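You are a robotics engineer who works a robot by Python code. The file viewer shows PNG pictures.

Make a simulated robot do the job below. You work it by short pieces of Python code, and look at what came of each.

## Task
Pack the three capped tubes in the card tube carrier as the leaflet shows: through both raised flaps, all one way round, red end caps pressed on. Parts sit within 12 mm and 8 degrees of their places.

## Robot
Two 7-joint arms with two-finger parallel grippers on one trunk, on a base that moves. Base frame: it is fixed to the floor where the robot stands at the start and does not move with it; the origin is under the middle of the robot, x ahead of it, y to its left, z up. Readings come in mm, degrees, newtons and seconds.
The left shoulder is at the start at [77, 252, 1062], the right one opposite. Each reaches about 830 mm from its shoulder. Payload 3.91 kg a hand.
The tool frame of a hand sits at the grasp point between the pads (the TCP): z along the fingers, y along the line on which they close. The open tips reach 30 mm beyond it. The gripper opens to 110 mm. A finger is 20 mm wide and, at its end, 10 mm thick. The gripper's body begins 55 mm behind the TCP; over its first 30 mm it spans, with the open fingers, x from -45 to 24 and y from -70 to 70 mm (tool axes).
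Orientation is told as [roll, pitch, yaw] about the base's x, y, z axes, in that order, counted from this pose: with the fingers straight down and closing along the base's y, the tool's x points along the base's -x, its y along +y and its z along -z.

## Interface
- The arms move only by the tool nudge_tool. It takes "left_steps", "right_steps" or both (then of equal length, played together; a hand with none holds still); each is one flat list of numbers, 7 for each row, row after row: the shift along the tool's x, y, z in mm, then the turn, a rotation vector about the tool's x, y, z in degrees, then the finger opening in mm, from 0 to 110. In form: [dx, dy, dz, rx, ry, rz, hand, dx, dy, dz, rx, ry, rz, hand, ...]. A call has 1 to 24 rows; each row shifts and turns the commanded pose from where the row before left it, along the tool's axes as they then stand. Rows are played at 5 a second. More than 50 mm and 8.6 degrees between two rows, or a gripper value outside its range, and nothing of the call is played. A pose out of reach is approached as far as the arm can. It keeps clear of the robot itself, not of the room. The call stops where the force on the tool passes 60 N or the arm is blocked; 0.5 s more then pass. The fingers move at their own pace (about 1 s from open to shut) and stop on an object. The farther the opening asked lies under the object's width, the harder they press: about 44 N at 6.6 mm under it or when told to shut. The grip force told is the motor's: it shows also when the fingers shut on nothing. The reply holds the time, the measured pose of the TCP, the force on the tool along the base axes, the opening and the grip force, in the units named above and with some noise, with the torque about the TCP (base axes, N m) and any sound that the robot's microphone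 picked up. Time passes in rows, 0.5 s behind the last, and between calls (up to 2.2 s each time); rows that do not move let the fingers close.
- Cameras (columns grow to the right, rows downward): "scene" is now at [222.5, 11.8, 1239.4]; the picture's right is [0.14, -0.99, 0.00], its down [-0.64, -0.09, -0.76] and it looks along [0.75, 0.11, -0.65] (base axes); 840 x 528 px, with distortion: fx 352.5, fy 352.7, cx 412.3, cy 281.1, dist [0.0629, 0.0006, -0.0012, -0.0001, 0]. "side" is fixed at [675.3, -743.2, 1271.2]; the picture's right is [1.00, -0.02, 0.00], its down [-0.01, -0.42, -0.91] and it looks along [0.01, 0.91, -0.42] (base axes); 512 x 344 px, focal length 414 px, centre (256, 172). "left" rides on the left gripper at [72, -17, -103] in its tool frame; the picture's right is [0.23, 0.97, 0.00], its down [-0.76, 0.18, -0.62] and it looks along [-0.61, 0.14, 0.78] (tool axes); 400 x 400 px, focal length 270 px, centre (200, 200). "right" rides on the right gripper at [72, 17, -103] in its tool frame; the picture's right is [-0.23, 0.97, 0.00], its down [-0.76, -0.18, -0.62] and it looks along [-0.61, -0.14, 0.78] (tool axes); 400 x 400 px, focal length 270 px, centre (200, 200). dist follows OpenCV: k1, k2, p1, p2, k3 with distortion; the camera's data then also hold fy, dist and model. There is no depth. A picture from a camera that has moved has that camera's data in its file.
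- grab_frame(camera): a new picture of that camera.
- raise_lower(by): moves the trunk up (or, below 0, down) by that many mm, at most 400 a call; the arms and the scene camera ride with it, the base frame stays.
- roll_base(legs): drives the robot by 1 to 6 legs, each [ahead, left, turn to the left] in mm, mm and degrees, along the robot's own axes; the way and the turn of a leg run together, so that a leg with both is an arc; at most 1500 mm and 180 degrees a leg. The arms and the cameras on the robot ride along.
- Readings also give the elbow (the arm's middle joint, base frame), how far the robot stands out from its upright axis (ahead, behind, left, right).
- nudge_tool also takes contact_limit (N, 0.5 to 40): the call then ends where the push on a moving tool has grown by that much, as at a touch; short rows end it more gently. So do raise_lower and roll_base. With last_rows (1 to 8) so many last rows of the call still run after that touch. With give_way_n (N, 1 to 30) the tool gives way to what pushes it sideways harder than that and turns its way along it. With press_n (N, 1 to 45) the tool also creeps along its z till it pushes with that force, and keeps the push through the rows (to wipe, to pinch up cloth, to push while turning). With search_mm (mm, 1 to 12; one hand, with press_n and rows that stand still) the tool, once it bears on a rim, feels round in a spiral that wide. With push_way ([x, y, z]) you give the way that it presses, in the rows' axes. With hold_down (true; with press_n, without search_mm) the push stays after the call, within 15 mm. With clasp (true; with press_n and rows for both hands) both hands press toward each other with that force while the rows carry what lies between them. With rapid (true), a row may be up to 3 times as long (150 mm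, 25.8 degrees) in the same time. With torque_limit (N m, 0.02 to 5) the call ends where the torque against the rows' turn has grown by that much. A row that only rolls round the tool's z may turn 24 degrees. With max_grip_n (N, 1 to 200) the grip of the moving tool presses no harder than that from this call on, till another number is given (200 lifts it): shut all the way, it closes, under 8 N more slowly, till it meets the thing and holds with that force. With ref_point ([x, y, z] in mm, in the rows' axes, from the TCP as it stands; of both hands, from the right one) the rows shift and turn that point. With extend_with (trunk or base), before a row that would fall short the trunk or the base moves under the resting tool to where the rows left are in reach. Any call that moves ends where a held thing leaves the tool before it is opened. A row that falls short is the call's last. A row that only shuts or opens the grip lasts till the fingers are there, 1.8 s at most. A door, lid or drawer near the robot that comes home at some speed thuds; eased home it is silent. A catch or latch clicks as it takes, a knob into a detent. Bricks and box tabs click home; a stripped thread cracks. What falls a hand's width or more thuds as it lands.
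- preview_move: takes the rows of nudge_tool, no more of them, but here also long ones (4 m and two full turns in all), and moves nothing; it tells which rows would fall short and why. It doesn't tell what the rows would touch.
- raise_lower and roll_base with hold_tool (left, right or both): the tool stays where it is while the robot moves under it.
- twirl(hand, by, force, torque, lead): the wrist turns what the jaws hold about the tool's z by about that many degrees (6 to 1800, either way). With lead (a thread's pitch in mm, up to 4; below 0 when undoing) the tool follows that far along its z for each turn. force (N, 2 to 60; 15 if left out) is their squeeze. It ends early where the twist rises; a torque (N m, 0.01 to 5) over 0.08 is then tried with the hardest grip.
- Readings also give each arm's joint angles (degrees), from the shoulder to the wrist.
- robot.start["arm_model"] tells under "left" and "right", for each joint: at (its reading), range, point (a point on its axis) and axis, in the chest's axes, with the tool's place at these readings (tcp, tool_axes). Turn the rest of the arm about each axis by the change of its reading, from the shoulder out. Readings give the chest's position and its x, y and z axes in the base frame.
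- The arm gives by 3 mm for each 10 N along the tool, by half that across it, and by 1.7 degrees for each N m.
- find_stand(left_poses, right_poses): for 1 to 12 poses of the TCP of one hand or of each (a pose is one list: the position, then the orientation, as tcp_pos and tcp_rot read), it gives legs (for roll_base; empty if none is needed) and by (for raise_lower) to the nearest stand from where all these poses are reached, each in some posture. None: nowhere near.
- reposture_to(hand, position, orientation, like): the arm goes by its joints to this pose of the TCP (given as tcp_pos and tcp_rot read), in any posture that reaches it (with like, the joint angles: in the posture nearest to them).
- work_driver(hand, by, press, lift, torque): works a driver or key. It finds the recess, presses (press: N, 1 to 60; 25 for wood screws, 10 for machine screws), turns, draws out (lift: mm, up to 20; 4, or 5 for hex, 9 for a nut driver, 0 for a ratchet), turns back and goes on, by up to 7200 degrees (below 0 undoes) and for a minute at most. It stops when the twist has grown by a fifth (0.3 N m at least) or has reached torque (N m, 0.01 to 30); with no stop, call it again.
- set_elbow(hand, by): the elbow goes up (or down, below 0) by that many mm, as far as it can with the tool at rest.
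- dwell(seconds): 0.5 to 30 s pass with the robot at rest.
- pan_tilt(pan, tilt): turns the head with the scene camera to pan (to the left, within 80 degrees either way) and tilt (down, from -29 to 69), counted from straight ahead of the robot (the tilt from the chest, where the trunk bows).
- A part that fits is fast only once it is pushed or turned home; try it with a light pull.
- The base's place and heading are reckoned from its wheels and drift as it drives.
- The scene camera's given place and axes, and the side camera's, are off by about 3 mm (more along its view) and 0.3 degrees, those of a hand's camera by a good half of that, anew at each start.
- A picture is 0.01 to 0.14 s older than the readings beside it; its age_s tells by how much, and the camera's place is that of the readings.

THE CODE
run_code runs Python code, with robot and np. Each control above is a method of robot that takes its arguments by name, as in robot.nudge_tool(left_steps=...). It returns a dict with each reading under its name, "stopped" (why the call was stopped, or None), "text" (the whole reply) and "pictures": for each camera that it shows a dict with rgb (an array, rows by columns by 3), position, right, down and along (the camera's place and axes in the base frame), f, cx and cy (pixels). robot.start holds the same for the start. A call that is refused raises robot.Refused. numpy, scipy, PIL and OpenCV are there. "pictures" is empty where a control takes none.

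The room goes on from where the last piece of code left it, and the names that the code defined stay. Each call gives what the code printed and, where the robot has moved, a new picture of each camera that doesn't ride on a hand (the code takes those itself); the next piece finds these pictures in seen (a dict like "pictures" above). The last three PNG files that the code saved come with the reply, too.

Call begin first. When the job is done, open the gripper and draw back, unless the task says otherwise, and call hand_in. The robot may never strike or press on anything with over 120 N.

Request:
begin()

```text
The code runs in /workdir/runs/start0.
t: 0.0
left_tcp_pos: [347.2, 510.6, 1068.7]
left_tcp_rot: [0.0, 0.0, 0.1]
left_wrist_force: [-0.2, -0.1, -1.0]
left_ft_torque: [-0.01, -0.02, -0.03]
left_grip_width: 110.1
left_grip_force: 0.1
left_joint angles: [140.1, -11.1, 71.8, 108.7, -114.3, -103.8, -103.5]
left_elbow: [387.0, 215.1, 1172.4]
right_tcp_pos: [403.9, -155.3, 1113.9]
right_tcp_rot: [0.0, 0.0, -0.1]
right_wrist_force: [-0.3, 0.2, 0.1]
right_ft_torque: [0.0, 0.0, 0.01]
right_grip_width: 110.3
right_grip_force: 0.0
right_joint angles: [140.0, 35.4, -66.5, 109.7, -62.6, 115.2, -96.3]
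right_elbow: [345.8, -422.8, 1164.0]
trunk travel left (down, up): [-325.0, 189.0]
robot x, y, heading: [2.5, -1.0, 0.4]
stands out: [460.0, 311.0, 580.0, 495.0]
chest position: [59.8, 0.6, 1072.4]
chest axes: [[0.8457, 0.0, -0.5337], [0.0, 1.0, 0.0], [0.5337, 0.0, 0.8457]]
head pan, tilt: [8.0, 40.5]
at 0 s; pictures: scene, side
```

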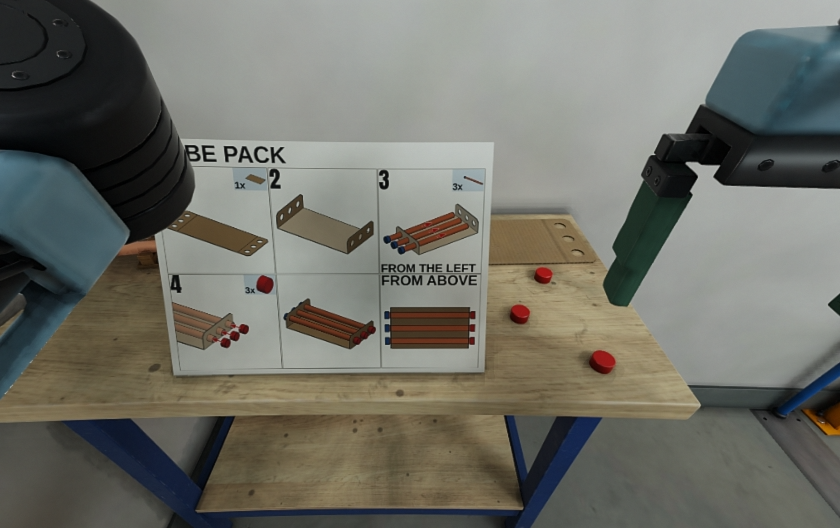

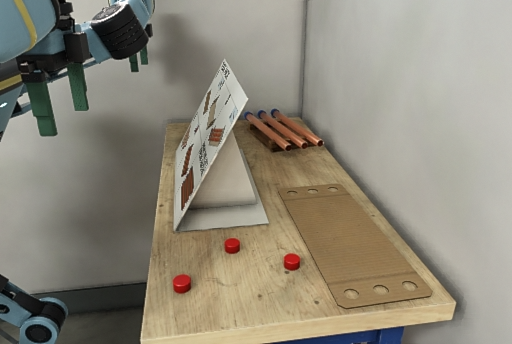

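```python
import numpy as np, cv2
from PIL import Image
print(robot.start.keys())
print(robot.start['arm_model'])
for k,v in robot.start['pictures'].items():
    print(k,{a:b for a,b in v.items() if a!='rgb'})
def save(p,name,crop=None,s=2):
    im=p['rgb'] if isinstance(p,dict) else p
    if crop: im=im[crop[1]:crop[3],crop[0]:crop[2]]
    im=cv2.resize(im,None,fx=s,fy=s,interpolation=cv2.INTER_CUBIC)
    Image.fromarray(im).save(name)
P0=robot.start['pictures']
save(P0['scene'],'a.png',(150,130,510,390),4)
save(P0['side'],'b.png',(130,40,480,344),3)
r=robot.grab_frame(camera='right')
print(r.keys()); print({a:b for a,b in r['pictures']['right'].items() if a!='rgb'})
save(r['pictures']['right'],'c.png')
```

```text
dict_keys(['stopped', 'text', 't', 'left_tcp_pos', 'left_tcp_rot', 'left_wrist_force', 'left_ft_torque', 'left_grip_width', 'left_grip_force', 'left_joint angles', 'left_elbow', 'right_tcp_pos', 'right_tcp_rot', 'right_wrist_force', 'right_ft_torque', 'right_grip_width', 'right_grip_force', 'right_joint angles', 'right_elbow', 'trunk travel left (down, up)', 'robot x, y, heading', 'stands out', 'chest position', 'chest axes', 'head pan, tilt', 'pictures', 'arm_model'])
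{'left': {'at': [140.15, -11.09, 71.79, 108.71, -114.28, -103.76, -103.48], 'range': [[-66.0, 170.0], [-23.0, 147.0], [-147.0, 147.0], [2.0, 144.0], [-164.0, 164.0], [-115.0, 115.0], [-172.0, 172.0]], 'point': [[20.0, 182.0, 0.0], [20.0, 252.0, 0.0], [82.8, 232.8, 75.2], [225.6, 215.9, 260.9], [211.0, 312.3, 293.6], [144.6, 509.6, 310.5], [173.9, 509.6, 263.9]], 'axis': [[0.0, -1.0, 0.0], [-0.7677, 0.0, 0.6408], [-0.6289, 0.1924, -0.7533], [-0.7678, -0.3067, 0.5626], [0.318, -0.9446, -0.0809], [0.8228, 0.2326, 0.5186], [-0.5332, -0.0002, 0.846]], 'slides': [False, False, False, False, False, False, False], 'tcp': [245.9, 509.7, 149.7], 'tool_axes': [[-0.846, 0.0005, -0.5332], [0.0003, 1.0, 0.0004], [0.5332, 0.0002, -0.846]]}, 'right': {'at': [139.98, 35.42, -66.53, 109.71, -62.56, 115.16, -96.28], 'range': [[-66.0, 170.0], [-23.0, 147.0], [-147.0, 147.0], [2.0, 144.0], [-164.0, 164.0], [-115.0, 115.0], [-172.0, 172.0]], 'point': [[20.0, -182.0, 0.0], [20.0, -252.0, 0.0], [72.3, -309.9, 62.3], [195.5, -422.5, 227.6], [196.7, -342.9, 292.6], [167.1, -155.0, 379.1], [196.4, -155.0, 332.5]], 'axis': [[0.0, -1.0, 0.0], [0.7658, 0.0, -0.6431], [0.5241, -0.5796, 0.6241], [-0.8509, -0.3245, 0.4132], [-0.142, 0.8992, 0.4139], [-0.841, 0.111, -0.5296], [0.5329, 0.0008, -0.8462]], 'slides': [False, False, False, False, False, False, False], 'tcp': [268.3, -154.9, 218.3], 'tool_axes': [[-0.8462, 0.0016, -0.5329], [0.0009, 1.0, 0.0015], [0.5329, 0.0008, -0.8462]]}}
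scene {'position': array([ 222.5,   11.8, 1239.4]), 'right': array([ 0.1391, -0.9903,  0.    ]), 'down': array([-0.6434, -0.0904, -0.7602]), 'along': array([ 0.7528,  0.1057, -0.6497]), 'f': 352.5, 'cx': 412.3, 'cy': 281.1, 'fy': 352.7, 'dist': array([ 0.0629,  0.0006, -0.0012, -0.0001,  0.    ]), 'model': 'radial', 'age_s': 0.034}
right {'position': array([ 331. , -136.6, 1217.8]), 'right': array([0.2287, 0.9735, 0.0013]), 'down': array([ 0.7623, -0.1799,  0.6217]), 'along': array([ 0.6055, -0.1412, -0.7832]), 'f': 270.5, 'cx': 200.0, 'cy': 200.0, 'age_s': 0.027}
left {'position': array([ 276.4,  492.4, 1171.7]), 'right': array([-0.227 ,  0.9739,  0.0013]), 'down': array([0.7617, 0.1767, 0.6233]), 'along': array([ 0.6067,  0.1426, -0.782 ]), 'f': 270.5, 'cx': 200.0, 'cy': 200.0, 'age_s': 0.026}
side {'position': array([ 675.3, -743.2, 1271.2]), 'right': array([ 0.9999, -0.0155,  0.    ]), 'down': array([-0.0065, -0.4188, -0.908 ]), 'along': array([ 0.0141,  0.9079, -0.4189]), 'f': 413.6, 'cx': 256.0, 'cy': 172.0, 'age_s': 0.054}
dict_keys(['stopped', 'text', 'taken', 'pictures'])
{'position': array([ 331. , -136.6, 1217.8]), 'right': array([0.2287, 0.9735, 0.0013]), 'down': array([ 0.7623, -0.1799,  0.6217]), 'along': array([ 0.6055, -0.1412, -0.7832]), 'f': 270.5, 'cx': 200.0, 'cy': 200.0, 'age_s': 0.027}
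at 0 s; pictures: a.png, b.png, c.png
```

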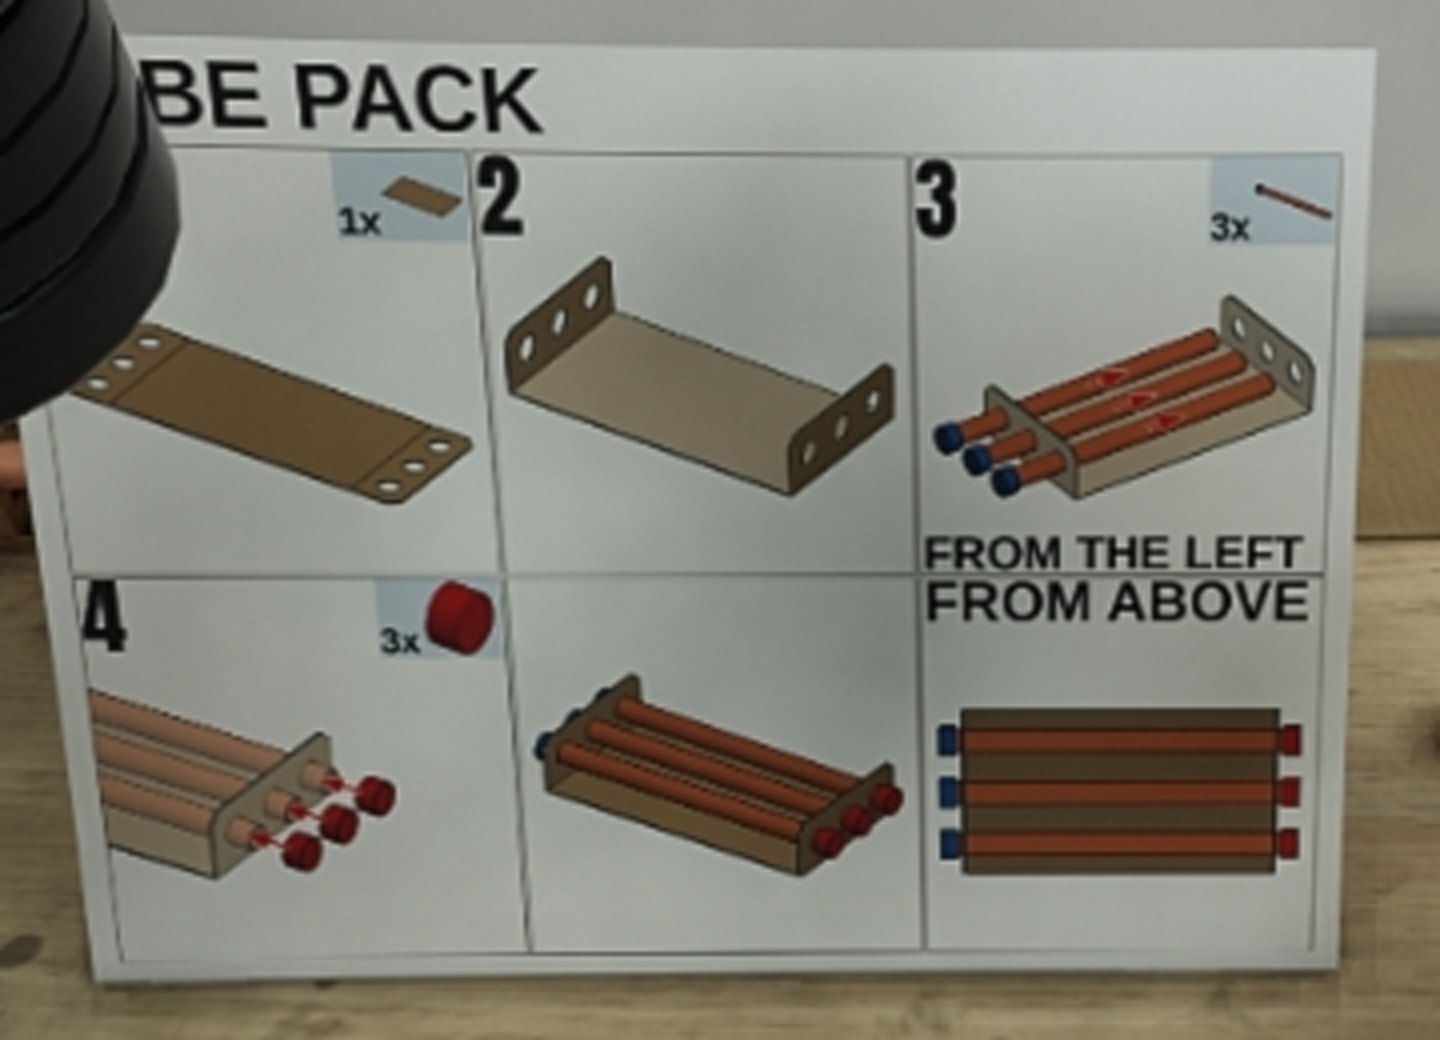

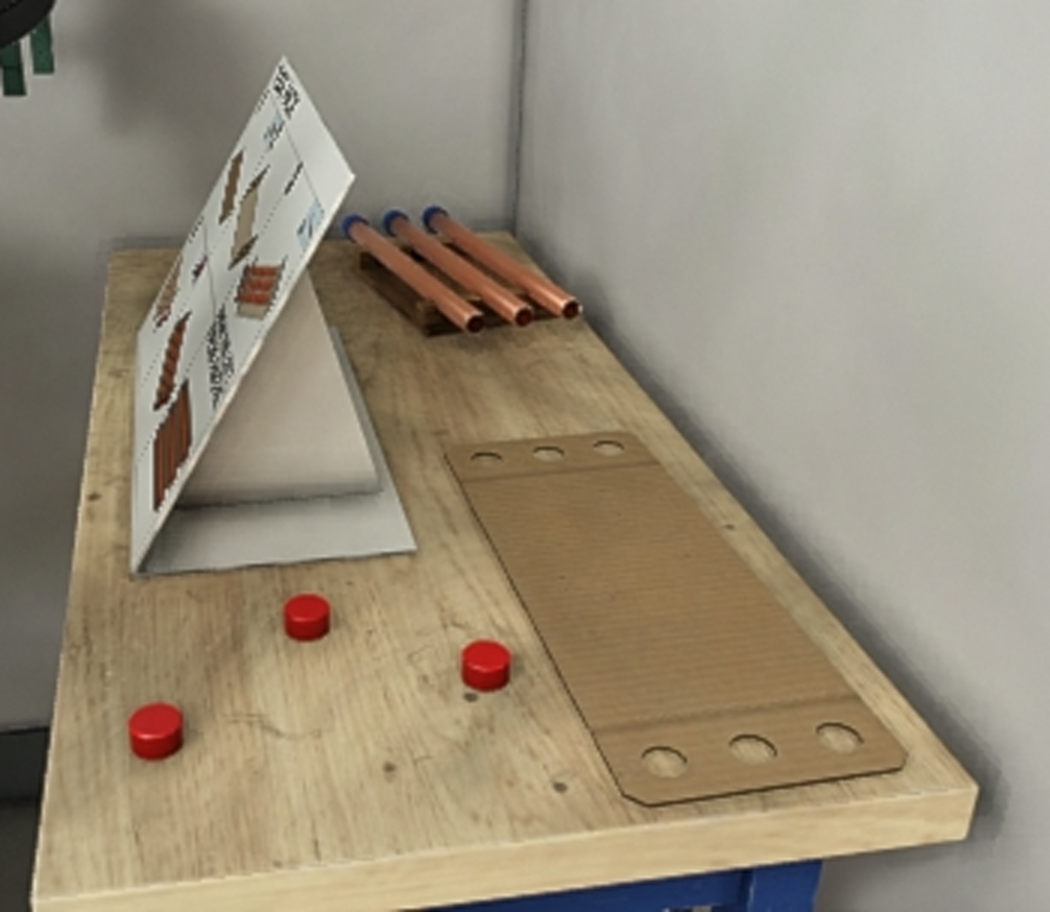

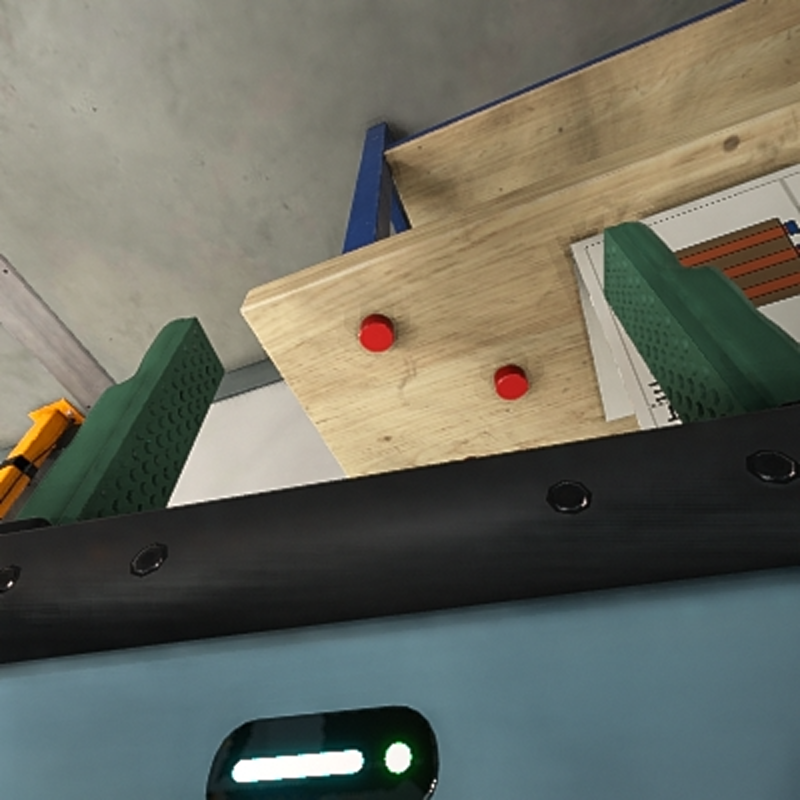

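```python
from scipy.spatial.transform import Rotation as Rot
np.set_printoptions(precision=1,suppress=True,linewidth=150)
R0=np.diag([-1.,1,-1])
def rpy2R(r): return Rot.from_euler('xyz',r,degrees=True).as_matrix()@R0
def R2rpy(R): return Rot.from_matrix(R@R0.T).as_euler('xyz',degrees=True)
def ray(p,u,v):
    fy=p.get('fy',p['f'])
    if 'dist' in p and p['dist'] is not None:
        K=np.array([[p['f'],0,p['cx']],[0,fy,p['cy']],[0,0,1]])
        x,y=cv2.undistortPoints(np.array([[[u,v]]],float),K,np.array(p['dist'],float))[0,0]
    else: x,y=(u-p['cx'])/p['f'],(v-p['cy'])/fy
    d=np.array(p['right'])*x+np.array(p['down'])*y+np.array(p['along'])
    return np.array(p['position'],float),d/np.linalg.norm(d)
def onz(p,u,v,z):
    o,d=ray(p,u,v); return o+d*(z-o[2])/d[2]
def proj(p,X):
    X=np.atleast_2d(np.array(X,float))-p['position']
    c=np.stack([X@p['right'],X@p['down'],X@p['along']],1)
    x,y=c[:,0]/c[:,2],c[:,1]/c[:,2]
    if 'dist' in p:
        k1,k2,p1,p2,k3=p['dist']; r2=x*x+y*y; f=1+k1*r2+k2*r2*r2+k3*r2**3
        x,y=x*f+2*p1*x*y+p2*(r2+2*x*x), y*f+p1*(r2+2*y*y)+2*p2*x*y
    return np.stack([x*p['f']+p['cx'],y*p.get('fy',p['f'])+p['cy']],1).squeeze()
def tri(obs):
    A=np.zeros((3,3));b=np.zeros(3);rs=[]
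    for p,u,v in obs:
        o,d=ray(p,u,v);M=np.eye(3)-np.outer(d,d);A+=M;b+=M@o;rs.append((o,M))
    X=np.linalg.solve(A,b)
    return X,np.array([np.linalg.norm(M@(X-o)) for o,M in rs])
def blobs(p,kind='red',amin=15):
    im=p['rgb'].astype(int);R,G,B=im[...,0],im[...,1],im[...,2]
    m=((R>G*2.2)&(R>B*2)&(R>50)) if kind=='red' else ((B>R*1.6)&(B>G*1.25)&(B>40))
    n,l,st,c=cv2.connectedComponentsWithStats(m.astype(np.uint8))
    return [(c[i],st[i]) for i in range(1,n) if st[i,4]>=amin]
for k in ['scene','side','right']:
    print(k); 
    for b in blobs(P0[k]): print(b)
```

```text
scene
(array([427. , 224.1]), array([425, 223,   6,   4,  17], dtype=int32))
(array([440.9, 234.9]), array([438, 234,   7,   3,  16], dtype=int32))
(array([543.1, 274.8]), array([535, 267,  17,  17, 210], dtype=int32))
(array([264.5, 283.8]), array([257, 276,  16,  17, 196], dtype=int32))
(array([520.1, 313.1]), array([511, 305,  19,  19, 257], dtype=int32))
(array([471.9, 314.5]), array([469, 312,   6,   6,  30], dtype=int32))
(array([243.4, 328.4]), array([239, 325,   9,   8,  53], dtype=int32))
(array([471.6, 327.6]), array([470, 325,   4,   6,  23], dtype=int32))
(array([371. , 328.9]), array([368, 326,   7,   7,  30], dtype=int32))
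(array([363.9, 334.1]), array([361, 331,   7,   7,  33], dtype=int32))
(array([234.4, 335.3]), array([230, 332,   9,   8,  51], dtype=int32))
(array([356.6, 339.7]), array([353, 337,   8,   7,  38], dtype=int32))
(array([225.3, 342.1]), array([221, 339,   9,   8,  50], dtype=int32))
(array([471.5, 340.5]), array([470, 338,   4,   6,  24], dtype=int32))
(array([602.8, 361. ]), array([590, 351,  25,  23, 388], dtype=int32))
(array([834.4, 424.7]), array([828, 422,  12,   7,  28], dtype=int32))
side
(array([231.8, 245.3]), array([225, 238,  15,  16, 197], dtype=int32))
(array([291.4, 261.5]), array([284, 254,  16,  16, 225], dtype=int32))
(array([181.6, 283.4]), array([173, 275,  18,  18, 275], dtype=int32))
right
(array([188.1, 166.3]), array([180, 157,  17,  19, 255], dtype=int32))
(array([255. , 190.9]), array([247, 183,  17,  17, 224], dtype=int32))
(array([  4.8, 243.9]), array([  0, 237,  11,  15,  20], dtype=int32))
at 0 s; pictures: none, as the robot has not moved
```

```python
S,D,RC=P0['scene'],P0['side'],P0['right']
print(tri([(S,602.8,361),(D,181.6,283.4),(RC,188.1,166.3)]))
print(tri([(S,520.1,313.1),(D,231.8,245.3),(RC,255,190.9)]))
print(tri([(S,543.1,274.8),(D,291.4,261.5)]))
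def b3(x,y): return (130+x/3-1/3,40+y/3-1/3)
print('table corner',tri([(S,700,403),(D,*b3(33,878)),(RC,121,154)]))
print('leaf top R',tri([(S,494,142),(D,*b3(355,177))]))
print('leaf bot R',tri([(S,484.5,372),(D,*b3(132,570))]))
```

```text
(array([ 562.5, -209.2,  827.1]), array([3.3, 0.7, 3.9]))
(array([ 639.9, -105. ,  827.7]), array([3.6, 0.5, 4. ]))
(array([ 747. , -154.4,  828.4]), array([1.3, 1.3]))
table corner (array([ 517.8, -309.8,  824.1]), array([2.8, 2.9, 5.7]))
leaf top R (array([ 672.7,  -25.8, 1084.1]), array([1.2, 1.2]))
leaf bot R (array([523.8, -46.7, 825.9]), array([0.4, 0.4]))
at 0 s; pictures: none, as the robot has not moved
```

```python
zt=820
for n,(x,y) in dict(cardNL=(445,448),cardFL=(632,432),cardNR=(625,800),cardFR=(908,762),h1=(486,458),h2=(548,453),h3=(608,447),h4=(663,762),h5=(752,749),h6=(838,738),crNL=(462,482),crFL=(660,464),crNR=(590,731),crFR=(852,700),tabFR=(977,787),tabFL=(513,232),tabNL=(110,250),tabNR=(33,878),standR=(416,550),standR0=(132,574),standL=(335,330),rack=(428,335)).items():
    print(n,onz(D,*b3(x,y),zt))
for n,(x,y) in dict(t1=(474,322),t2=(523,315),t3=(571,309),b1=(353,225),b2=(396,222),b3=(435,218)).items():
    print(n,onz(D,*b3(x,y),855))
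print(onz(S,174,374,825), onz(S,183,138,1084))
save(P0['left'],'c.png')
```

```text
cardNL [741.6 136.9 820. ]
cardFL [896.4 163.2 820. ]
cardNR [ 808.2 -257.2  820. ]
cardFR [ 963.7 -231.4  820. ]
h1 [772.6 119.2 820. ]
h2 [822.5 126.9 820. ]
h3 [871.8 136.6 820. ]
h4 [ 833.8 -229.4  820. ]
h5 [ 884. -220.  820.]
h6 [ 933.3 -211.9  820. ]
crNL [750.8  80.4 820. ]
crFL [906.9 107.  820. ]
crNR [ 799.4 -204.1  820. ]
crFR [ 952.6 -180.   820. ]
tabFR [ 991.7 -250.7  820. ]
tabFL [861.4 712.5 820. ]
tabNL [382.7 649.4 820. ]
tabNR [ 518.9 -304.3  820. ]
standR [711.9 -15.8 820. ]
standR0 [522.4 -42.9 820. ]
standL [649.7 392.6 820. ]
rack [740.4 378.  820. ]
t1 [779.4 322.4 855. ]
t2 [826.7 339.7 855. ]
t3 [874.  354.8 855. ]
b1 [666.8 629.2 855. ]
b2 [716.4 640.3 855. ]
b3 [762.3 655.6 855. ]
[466.3 371.  825. ] [ 626.9  348.3 1084. ]
at 0 s; pictures: c.png
```

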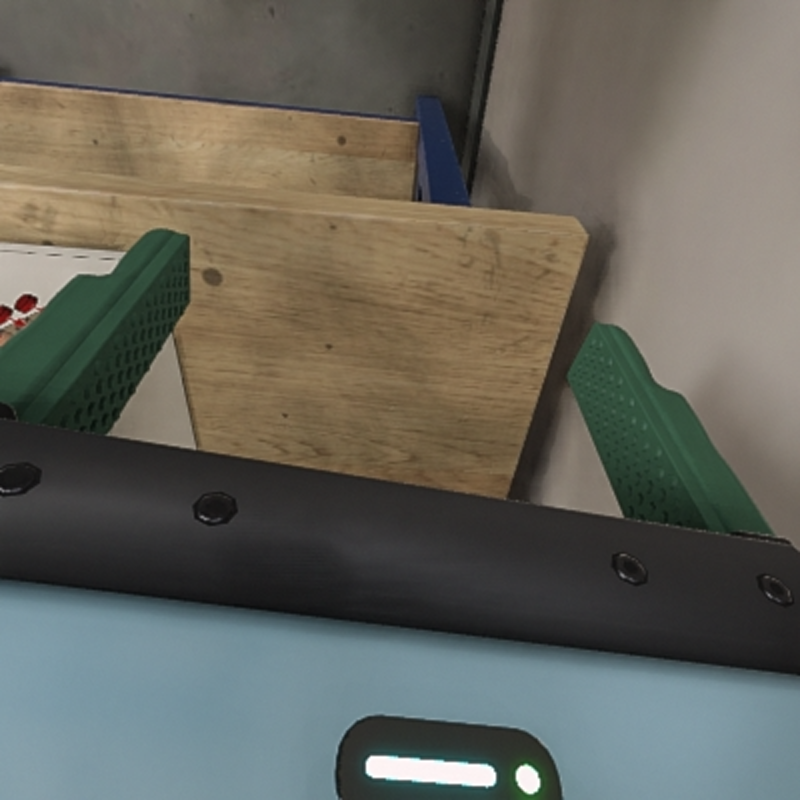

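```python
ims=[]
LK=[]
for pan,tilt in [(-60,45),(0,69),(60,45)]:
    r=robot.pan_tilt(pan=pan,tilt=tilt)
    p=r['pictures'].get('scene') or robot.grab_frame(camera='scene')['pictures']['scene']
    LK.append(p)
print(r['text'])
for i,p in enumerate(LK): save(p,'abc'[i]+'.png',s=1.3)
r=robot.pan_tilt(pan=8,tilt=40)
```

```text
t: 5.2
left_tcp_pos: [347.2, 510.6, 1068.7]
left_tcp_rot: [0.0, 0.0, 0.1]
left_wrist_force: [0.4, -0.1, -0.1]
left_ft_torque: [0.0, -0.01, 0.05]
left_grip_width: 110.1
left_grip_force: 0.2
left_joint angles: [140.1, -11.1, 71.8, 108.7, -114.3, -103.8, -103.5]
left_elbow: [387.0, 215.1, 1172.4]
right_tcp_pos: [403.9, -155.3, 1113.9]
right_tcp_rot: [0.0, 0.1, -0.1]
right_wrist_force: [0.0, 0.2, -0.2]
right_ft_torque: [-0.01, -0.02, 0.01]
right_grip_width: 110.3
right_grip_force: 0.1
right_joint angles: [140.0, 35.4, -66.5, 109.7, -62.6, 115.2, -96.3]
right_elbow: [345.8, -422.8, 1164.0]
trunk travel left (down, up): [-325.0, 189.0]
robot x, y, heading: [2.5, -1.0, 0.4]
stands out: [460.0, 311.0, 580.0, 495.0]
chest position: [59.8, 0.6, 1072.4]
chest axes: [[0.8457, 0.0, -0.5336], [0.0, 1.0, 0.0], [0.5336, 0.0, 0.8457]]
head pan, tilt: [60.0, 45.0]
at 7 s; pictures: scene, side, a.png, b.png, c.png
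```

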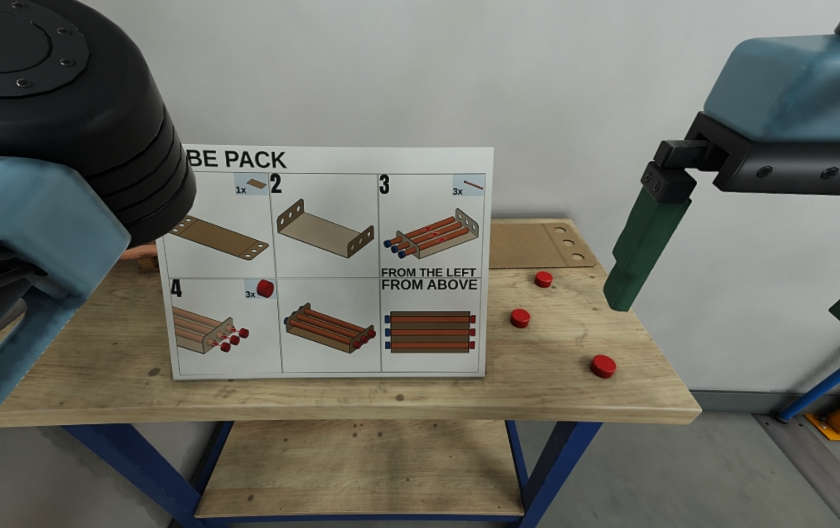

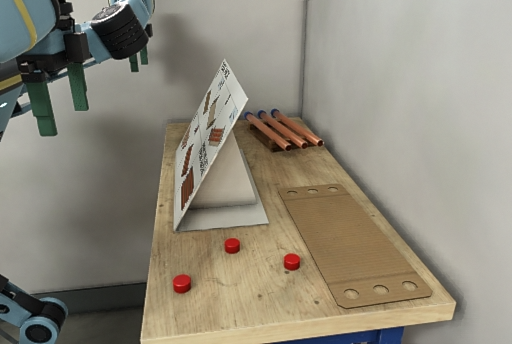

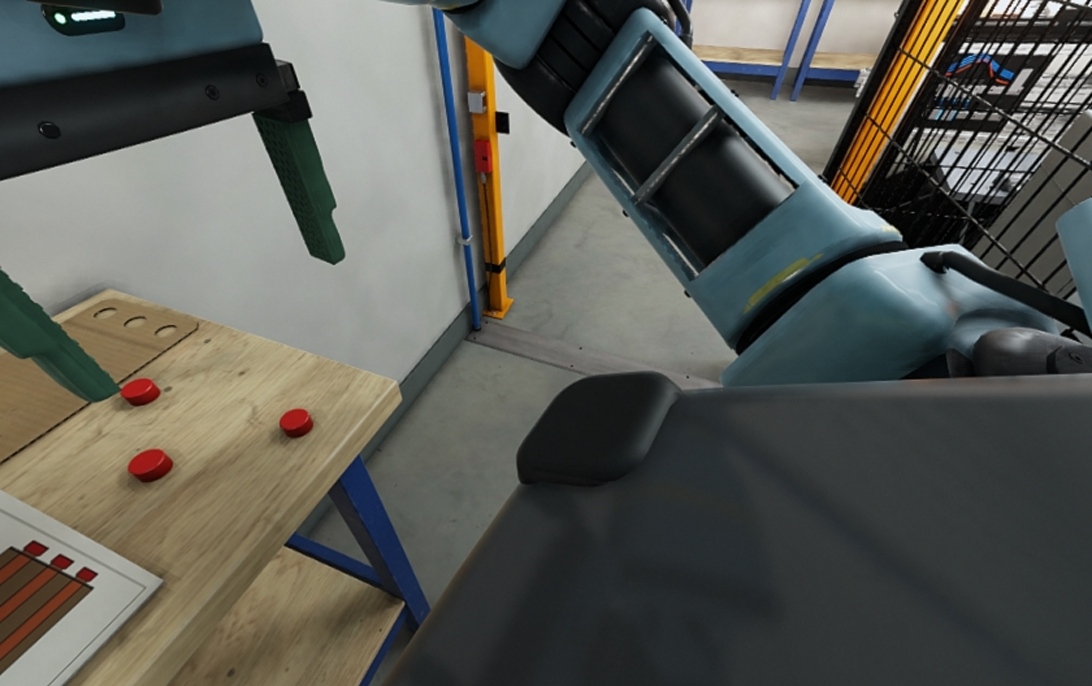

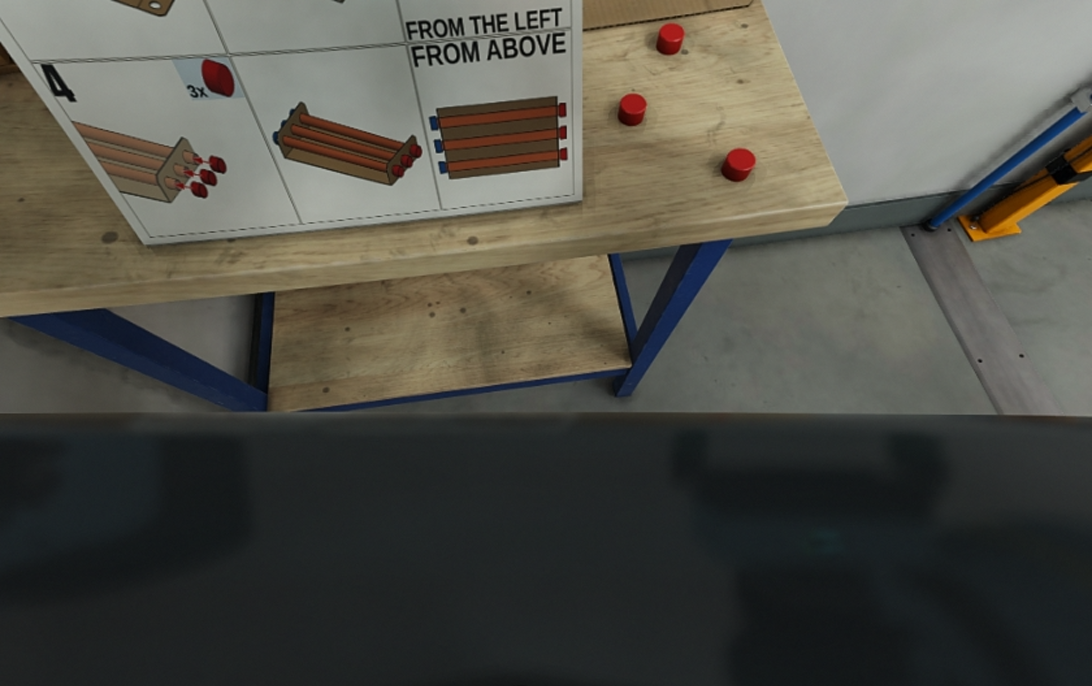

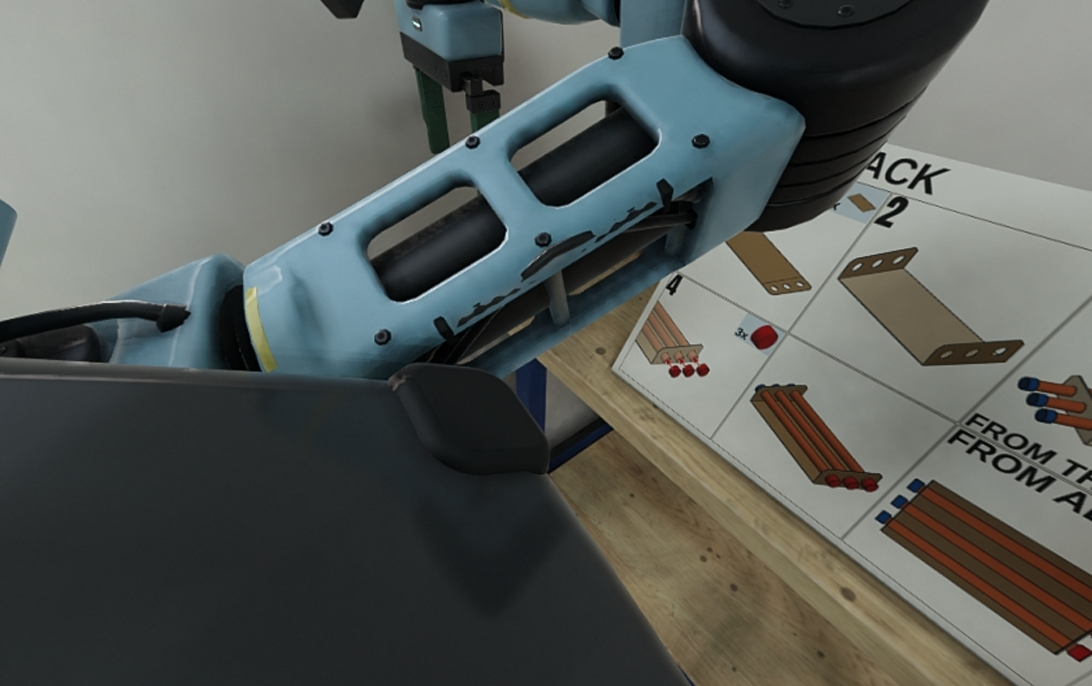

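```python
ang=np.radians(8.0)
eu=np.array([np.cos(ang),np.sin(ang),0]);ev=np.array([-np.sin(ang),np.cos(ang),0]);ez=np.array([0,0,1.])
O=np.array([518.,-307,0])
def T(X): X=np.array(X,float)-O; return np.array([X@eu,X@ev,X[2]])
def W(u,v,z): return O+u*eu+v*ev+z*ez
for n,(i,x,y) in dict(pipe=(0,476,330),post=(0,500,315),strip=(0,700,385),fence=(0,830,210),leg=(1,622,396),wallfoot=(1,800,238),wallfoot2=(1,650,258),pipe2=(1,930,228),strip2=(1,998,412)).items():
    X=onz(LK[i],x/1.3,y/1.3,0);print(n,X,T(X))
for n,X in dict(cardNL=[741.6,136.9,820],cardFL=[896.4,163.2,820],cardNR=[808.2,-257.2,820],cardFR=[963.7,-231.4,820],tabFR=[991.7,-250.7,820],tabFL=[861.4,712.5,820],tabNL=[382.7,649.4,820],stR=[711.9,-15.8,820],stR0=[522.4,-42.9,820],stL=[649.7,392.6,820],top=[672.7,-25.8,1084],topL=[626.9,348,1084],t1=[779.4,322.4,855],t3=[874,354.8,855],b1=[666.8,629.2,855],b3=[762.3,655.6,855],robot=[0,0,0],c1=[562.5,-209.2,827],c2=[639.9,-105,827],c3=[747,-154.4,828]).items(): print(n,T(X))
```

```text
pipe [ 1114.9 -1193.4     0. ] [ 467.7 -960.8    0. ]
post [ 1083.3 -1325.2     0. ] [  418.1 -1087.      0. ]
strip [  232.9 -1349.2     0. ] [-427.3 -992.4    0. ]
fence [    3.6 -2990.7     0. ] [ -882.9 -2586.      0. ]
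leg [ 573.4 -236.2    0. ] [64.7 62.4  0. ]
wallfoot [1082.5 -812.6    0. ] [ 488.7 -579.2    0. ]
wallfoot2 [1017.6 -351.4    0. ] [ 488.5 -113.5    0. ]
pipe2 [ 1107.4 -1193.1     0. ] [ 460.3 -959.5    0. ]
strip2 [  533.  -1187.2     0. ] [-107.6 -873.7    0. ]
cardNL [283.2 408.5 820. ]
cardFL [440.2 413.  820. ]
cardNR [294.3   8.9 820. ]
cardFR [451.9  12.8 820. ]
tabFR [476.9 -10.2 820. ]
tabFL [481.9 961.8 820. ]
tabNL [ -0.9 965.9 820. ]
stR [232.5 261.4 820. ]
stR0 [ 41.1 260.9 820. ]
stL [227.8 674.5 820. ]
top [ 192.3  256.9 1084. ]
topL [ 199.   633.5 1084. ]
t1 [346.5 586.9 855. ]
t3 [444.6 605.8 855. ]
b1 [277.6 906.4 855. ]
b3 [375.9 919.2 855. ]
robot [-470.2  376.1    0. ]
c1 [ 57.7  90.7 827. ]
c2 [148.8 183.1 827. ]
c3 [248.  119.2 828. ]
at 7 s; pictures: none, as the robot has not moved
```

```python
from scipy.optimize import least_squares
AM=robot.start['arm_model']
st=dict(robot.start)
def upd(r):
    global st
    if 'left_tcp_pos' in r: st=r
    return r
upd(r)
def fk(h,q,chest=None):
    m=AM[h];R=np.eye(3);t=np.zeros(3);pts=[]
    for i in range(7):
        a=np.array(m['axis'][i]);a=a/np.linalg.norm(a);p=np.array(m['point'][i])
        pts.append(R@p+t)
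        th=np.radians(q[i]-m['at'][i]);K=np.array([[0,-a[2],a[1]],[a[2],0,-a[0]],[-a[1],a[0],0]])
        Ri=np.eye(3)+np.sin(th)*K+(1-np.cos(th))*K@K
        t=R@(p-Ri@p)+t;R=R@Ri
    tcp=R@np.array(m['tcp'])+t;Rt=R@np.array(m['tool_axes']).T
    if chest is None: chest=(np.array(st['chest position']),np.array(st['chest axes']).T)
    cp,cR=chest
    return cR@tcp+cp,cR@Rt,np.array(pts)@cR.T+cp
for h in ['left','right']:
    p,R,pts=fk(h,st[h+'_joint angles']);print(p,R2rpy(R));print(pts)
def ik(h,pos,R,q0,chest=None,w=0.02):
    rg=np.array(AM[h]['range']);lo,hi=rg[:,0]+3,rg[:,1]-3
    q0=np.clip(np.array(q0,float),lo+.1,hi-.1)
    def f(q):
        p,Rq,_=fk(h,q,chest)
        return np.r_[p-pos,Rot.from_matrix(Rq@R.T).as_rotvec()*200,w*(q-q0)]
    s=least_squares(f,q0,bounds=(lo,hi),max_nfev=60)
    return s.x,np.linalg.norm(s.fun[:6])
def pose(h): return np.array(st[h+'_tcp_pos'],float),rpy2R(st[h+'_tcp_rot'])
def brief(r=None):
    r=r or st
    print('t',r['t'],'stopped',r['stopped'],'base',r['robot x, y, heading'])
    for h in ['left','right']:
        print(' ',h,'pos',r[h+'_tcp_pos'],'T',T(r[h+'_tcp_pos']),'rot',r[h+'_tcp_rot'],'F',r[h+'_wrist_force'],'w',r[h+'_grip_width'],r[h+'_grip_force'],'q',np.array(r[h+'_joint angles']).round().astype(int),'elb',T(r[h+'_elbow']))
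    for l in r['text'].split('\n'):
        k=l.split(':')[0]
        if k not in r and not k.startswith('at '): print('  >>',l)
TR=[(0,st['chest position'],st['chest axes'])]
r=upd(robot.raise_lower(by=100));brief();print(r['chest position'],r['chest axes'],r['stands out'],r['trunk travel left (down, up)'])
TR.append((100,st['chest position'],st['chest axes']))
r=upd(robot.raise_lower(by=85));brief();print(r['chest position'],r['chest axes'],r['stands out'],r['trunk travel left (down, up)'])
TR.append((185,st['chest position'],st['chest axes']))
```

```text
[ 347.7  510.1 1067.5] [-0.   0.1 -0.1]
[[  76.7  182.6 1061.7]
 [  76.7  252.6 1061.7]
 [ 170.   233.4 1091.7]
 [ 389.9  216.4 1172.4]
 [ 395.1  312.8 1207.8]
 [ 348.1  510.2 1257.6]
 [ 347.9  510.1 1202.5]]
[ 403.3 -154.3 1114.1] [ 0.  -0.  -0.1]
[[  76.7 -181.4 1061.7]
 [  76.7 -251.4 1061.7]
 [ 154.2 -309.3 1086.5]
 [ 346.6 -421.8 1160.7]
 [ 382.3 -342.2 1215.1]
 [ 403.3 -154.3 1304.1]
 [ 403.3 -154.4 1249. ]]
t 8.6 stopped None base [2.6, -1.0, 0.4]
  left pos [349.8, 509.4, 1167.6] T [ -52.9  831.9 1167.6] rot [0.0, 0.1, 0.1] F [-0.1, -0.5, -0.1] w 110.1 0.0 q [ 125   -9   66  106 -108 -112 -103] elb [ -60.1  547.7 1236.2]
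  right pos [404.6, -155.3, 1214.3] T [ -91.2  166.  1214.3] rot [0.0, 0.3, -0.1] F [0.5, -0.9, -0.1] w 110.3 0.2 q [ 132   35  -68  106  -65  115 -100] elb [-199.9  -83.1 1263.2]
[39.6, -0.1, 1171.0] [[0.912, 0.0, -0.4102], [0.0, 1.0, 0.0], [0.4102, 0.0, 0.912]] [451.0, 280.0, 580.0, 491.0] [-425.0, 89.0]
t 10.2 stopped None base [2.5, -1.0, 0.4]
  left pos [349.7, 509.2, 1250.9] T [ -53.1  831.7 1250.9] rot [0.0, 0.1, 0.0] F [-0.1, -0.2, 0.5] w 110.1 0.0 q [ 105   -8   65   98 -101 -115  -94] elb [-105.6  556.8 1310.5]
  right pos [405.4, -154.4, 1295.4] T [ -90.3  166.8 1295.4] rot [-0.1, 0.5, -0.1] F [-0.8, 0.4, 0.9] w 110.3 0.0 q [ 114   32  -71   97  -71  115 -109] elb [-242.7  -66.9 1346.8]
[-11.4, 0.1, 1259.8] [[0.9898, 0.0, -0.1426], [0.0, 1.0, 0.0], [0.1426, 0.0, 0.9898]] [455.0, 280.0, 580.0, 480.0] [-510.0, 4.0]
at 10 s; pictures: scene, side
```

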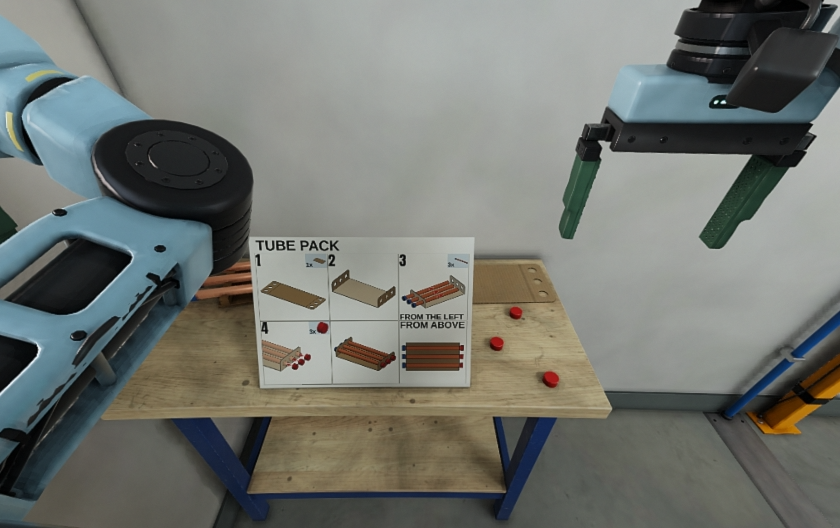

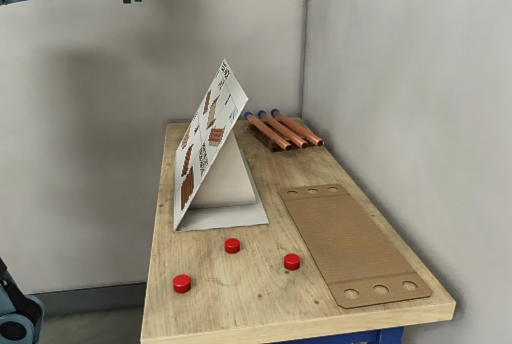

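```python
GR={'left':110.,'right':110.}
def rows_to(p0,Ra,p1,Rb,g,step=35,dang=7,n=None):
    rv=Rot.from_matrix(Ra.T@Rb).as_rotvec()
    if n is None: n=max(1,int(np.ceil(max(np.linalg.norm(p1-p0)/step,np.degrees(np.linalg.norm(rv))/dang))))
    rows=[];Rc=Ra.copy();dR=Rot.from_rotvec(rv/n).as_matrix()
    for i in range(n):
        rows.append(list(Rc.T@((p1-p0)/n))+list(np.degrees(rv/n))+[g]);Rc=Rc@dR
    return rows
def play(h,rows,**kw):
    r=None
    for i in range(0,len(rows),24):
        flat=[float(x) for row in rows[i:i+24] for x in row]
        r=upd(robot.nudge_tool(**{h+'_steps':flat},**kw))
        if r['stopped']: print('STOP',r['stopped']);break
    return r
def move(h,pos=None,R=None,g=None,step=35,dang=7,via=(),**kw):
    p0,Ra=pose(h)
    if g is not None: GR[h]=float(g)
    rows=[]
    for p1,Rb in list(via)+[(pos,R)]:
        p1=p0 if p1 is None else np.array(p1,float);Rb=Ra if Rb is None else Rb
        rows+=rows_to(p0,Ra,p1,Rb,GR[h],step,dang);p0,Ra=p1,Rb
    return play(h,rows,**kw)
def rel(h,d,g=None,step=35,**kw):
    p0,Ra=pose(h); return move(h,p0+np.array(d,float),Ra,g,step,**kw)
def grip(h,g,**kw):
    GR[h]=float(g); return play(h,[[0,0,0,0,0,0,g]],**kw)
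def preview(h,pos,R,via=()):
    p0,Ra=pose(h);rows=[]
    for p1,Rb in list(via)+[(pos,R)]:
        rows+=rows_to(p0,Ra,np.array(p1,float),Rb,GR[h],n=1);p0,Ra=np.array(p1,float),Rb
    r=robot.preview_move(**{h+'_steps':[float(x) for row in rows for x in row]});return r['text']
def cam(c): return robot.grab_frame(camera=c)['pictures'][c]
def Rz(a): return Rot.from_euler('z',a,degrees=True).as_matrix()
def Rax(ax,a): return Rot.from_rotvec(np.array(ax,float)/np.linalg.norm(ax)*np.radians(a)).as_matrix()
qL=[114,32,71,97,-71,-100,-70]
for q0 in ([114,32,71,97,-71,-115,-109],[114,32,71,97,71,-115,109],[100,40,60,90,-60,-100,-90]):
    q,e=ik('left',np.array([400,200,1250.]),R0,q0);print(q,e,fk('left',q)[2][3])
```

```text
[ 155.1  -20.   144.    91.5 -136.4  -88.7  -37.3] 96.20272867205844 [ 202.7  154.8 1510.8]
[ 109.2   41.5  -71.7  105.6  105.8 -112.    68.5] 0.029966519925497585 [ 269.6  451.5 1317.4]
[ 155.1  -20.   144.    91.5 -136.4  -88.7  -37.3] 96.20272803163535 [ 202.7  154.8 1510.8]
at 10 s; pictures: none, as the robot has not moved
```

```python
def base(): 
    x,y,h=st['robot x, y, heading'];return np.array([x,y,0.]),h
def leg_to(X,b=None,h=None):
    if b is None: b,h=base()
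    d=Rz(-h)@(np.array([X[0],X[1],0])-b);return [float(d[0]),float(d[1]),0.]
def RB(x,y,z):
    b,h=base();return b+Rz(h)@np.array([x,y,z],float)
r=upd(robot.roll_base(legs=[leg_to(W(-600,-50,0))]));brief()
b,h=base()
q,e=ik('left',RB(400,200,1250),Rz(h)@R0,[109,41.5,-72,105,-74,112,-112]);print(q,e)
q2,e=ik('left',RB(400,200,1250),Rz(h)@R0,[109,41.5,-72,105,106,-112,68]);print(q2,e)
```

```text
t 18.6 stopped stopped in leg 1: the robot was blocked (the scanner: something stands in an arm's way); the commanded pose is now the measured one base [-67.2, -391.4, -0.4]
  left pos [282.2, 120.4, 1254.5] T [-174.   456.1 1254.5] rot [0.0, -0.1, -0.1] F [-0.1, 0.0, 0.6] w 110.1 0.1 q [ 105   -8   65   98 -101 -115  -94] elb [-227.   182.5 1309.2]
  right pos [335.6, -544.7, 1299.4] T [-213.7 -210.  1299.4] rot [0.0, 0.1, -0.3] F [-0.2, -0.3, 0.2] w 110.3 0.1 q [ 115   32  -71   97  -71  115 -109] elb [-362.2 -442.6 1349.3]
[ 109.3   40.8  -72.   104.8  -74.3  111.9 -111.8] 9.779463469090071e-05
[ 109.3   40.8  -72.   104.8  105.7 -111.9   68.2] 9.696609325561792e-05
at 19 s; pictures: scene, side
```

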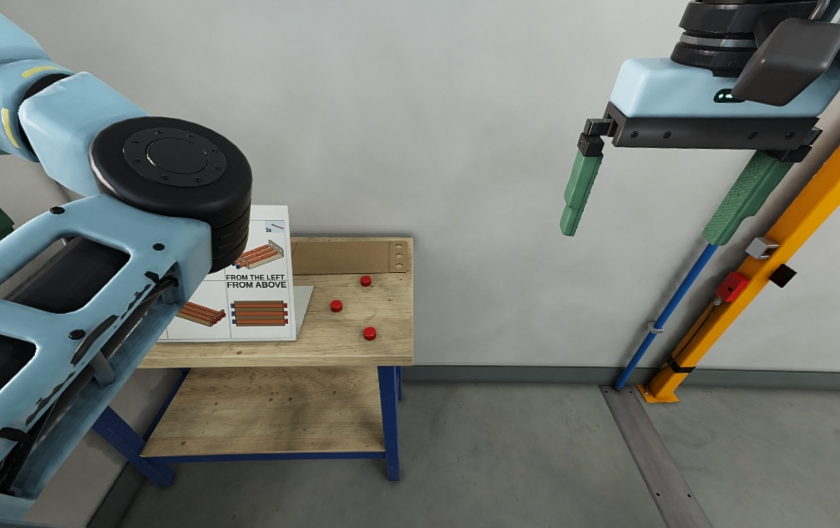

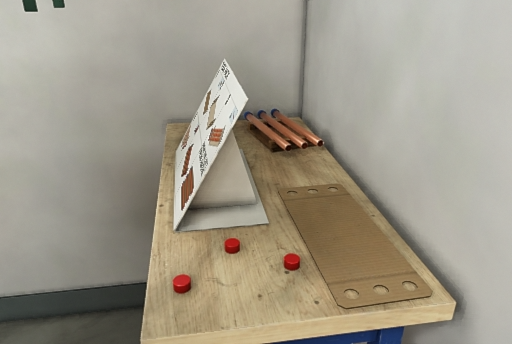

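```python
print(st['text'])
LK=[]
for pan,tilt in [(-80,10),(-80,50),(-35,5)]:
    r=upd(robot.pan_tilt(pan=pan,tilt=tilt))
    LK.append(cam('scene'))
for i,p in enumerate(LK): save(p,'abc'[i]+'.png',s=1.2)
```

```text
t: 18.6
left_tcp_pos: [282.2, 120.4, 1254.5]
left_tcp_rot: [0.0, -0.1, -0.1]
left_wrist_force: [-0.1, 0.0, 0.6]
left_ft_torque: [0.0, 0.01, -0.04]
left_grip_width: 110.1
left_grip_force: 0.1
left_joint angles: [104.9, -8.1, 64.6, 97.8, -101.1, -114.9, -93.7]
left_elbow: [267.8, -157.9, 1309.2]
right_tcp_pos: [335.6, -544.7, 1299.4]
right_tcp_rot: [0.0, 0.1, -0.3]
right_wrist_force: [-0.2, -0.3, 0.2]
right_ft_torque: [0.0, 0.01, -0.02]
right_grip_width: 110.3
right_grip_force: 0.1
right_joint angles: [114.6, 32.1, -71.0, 96.7, -71.1, 115.1, -108.7]
right_elbow: [220.9, -795.7, 1349.3]
trunk travel left (down, up): [-510.0, 4.0]
robot x, y, heading: [-67.2, -391.4, -0.4]
stands out: [451.0, 280.0, 580.0, 479.0]
chest position: [-80.6, -389.0, 1259.0]
chest axes: [[0.9901, -0.0034, -0.1403], [0.0035, 1.0, 0.0], [0.1403, -0.0005, 0.9901]]
head pan, tilt: [8.0, 39.9]
stops so far: 1
stopped in leg 1: the robot was blocked (the scanner: something stands in an arm's way); the commanded pose is now the measured one
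at 24 s; pictures: scene, side, a.png, b.png, c.png
```

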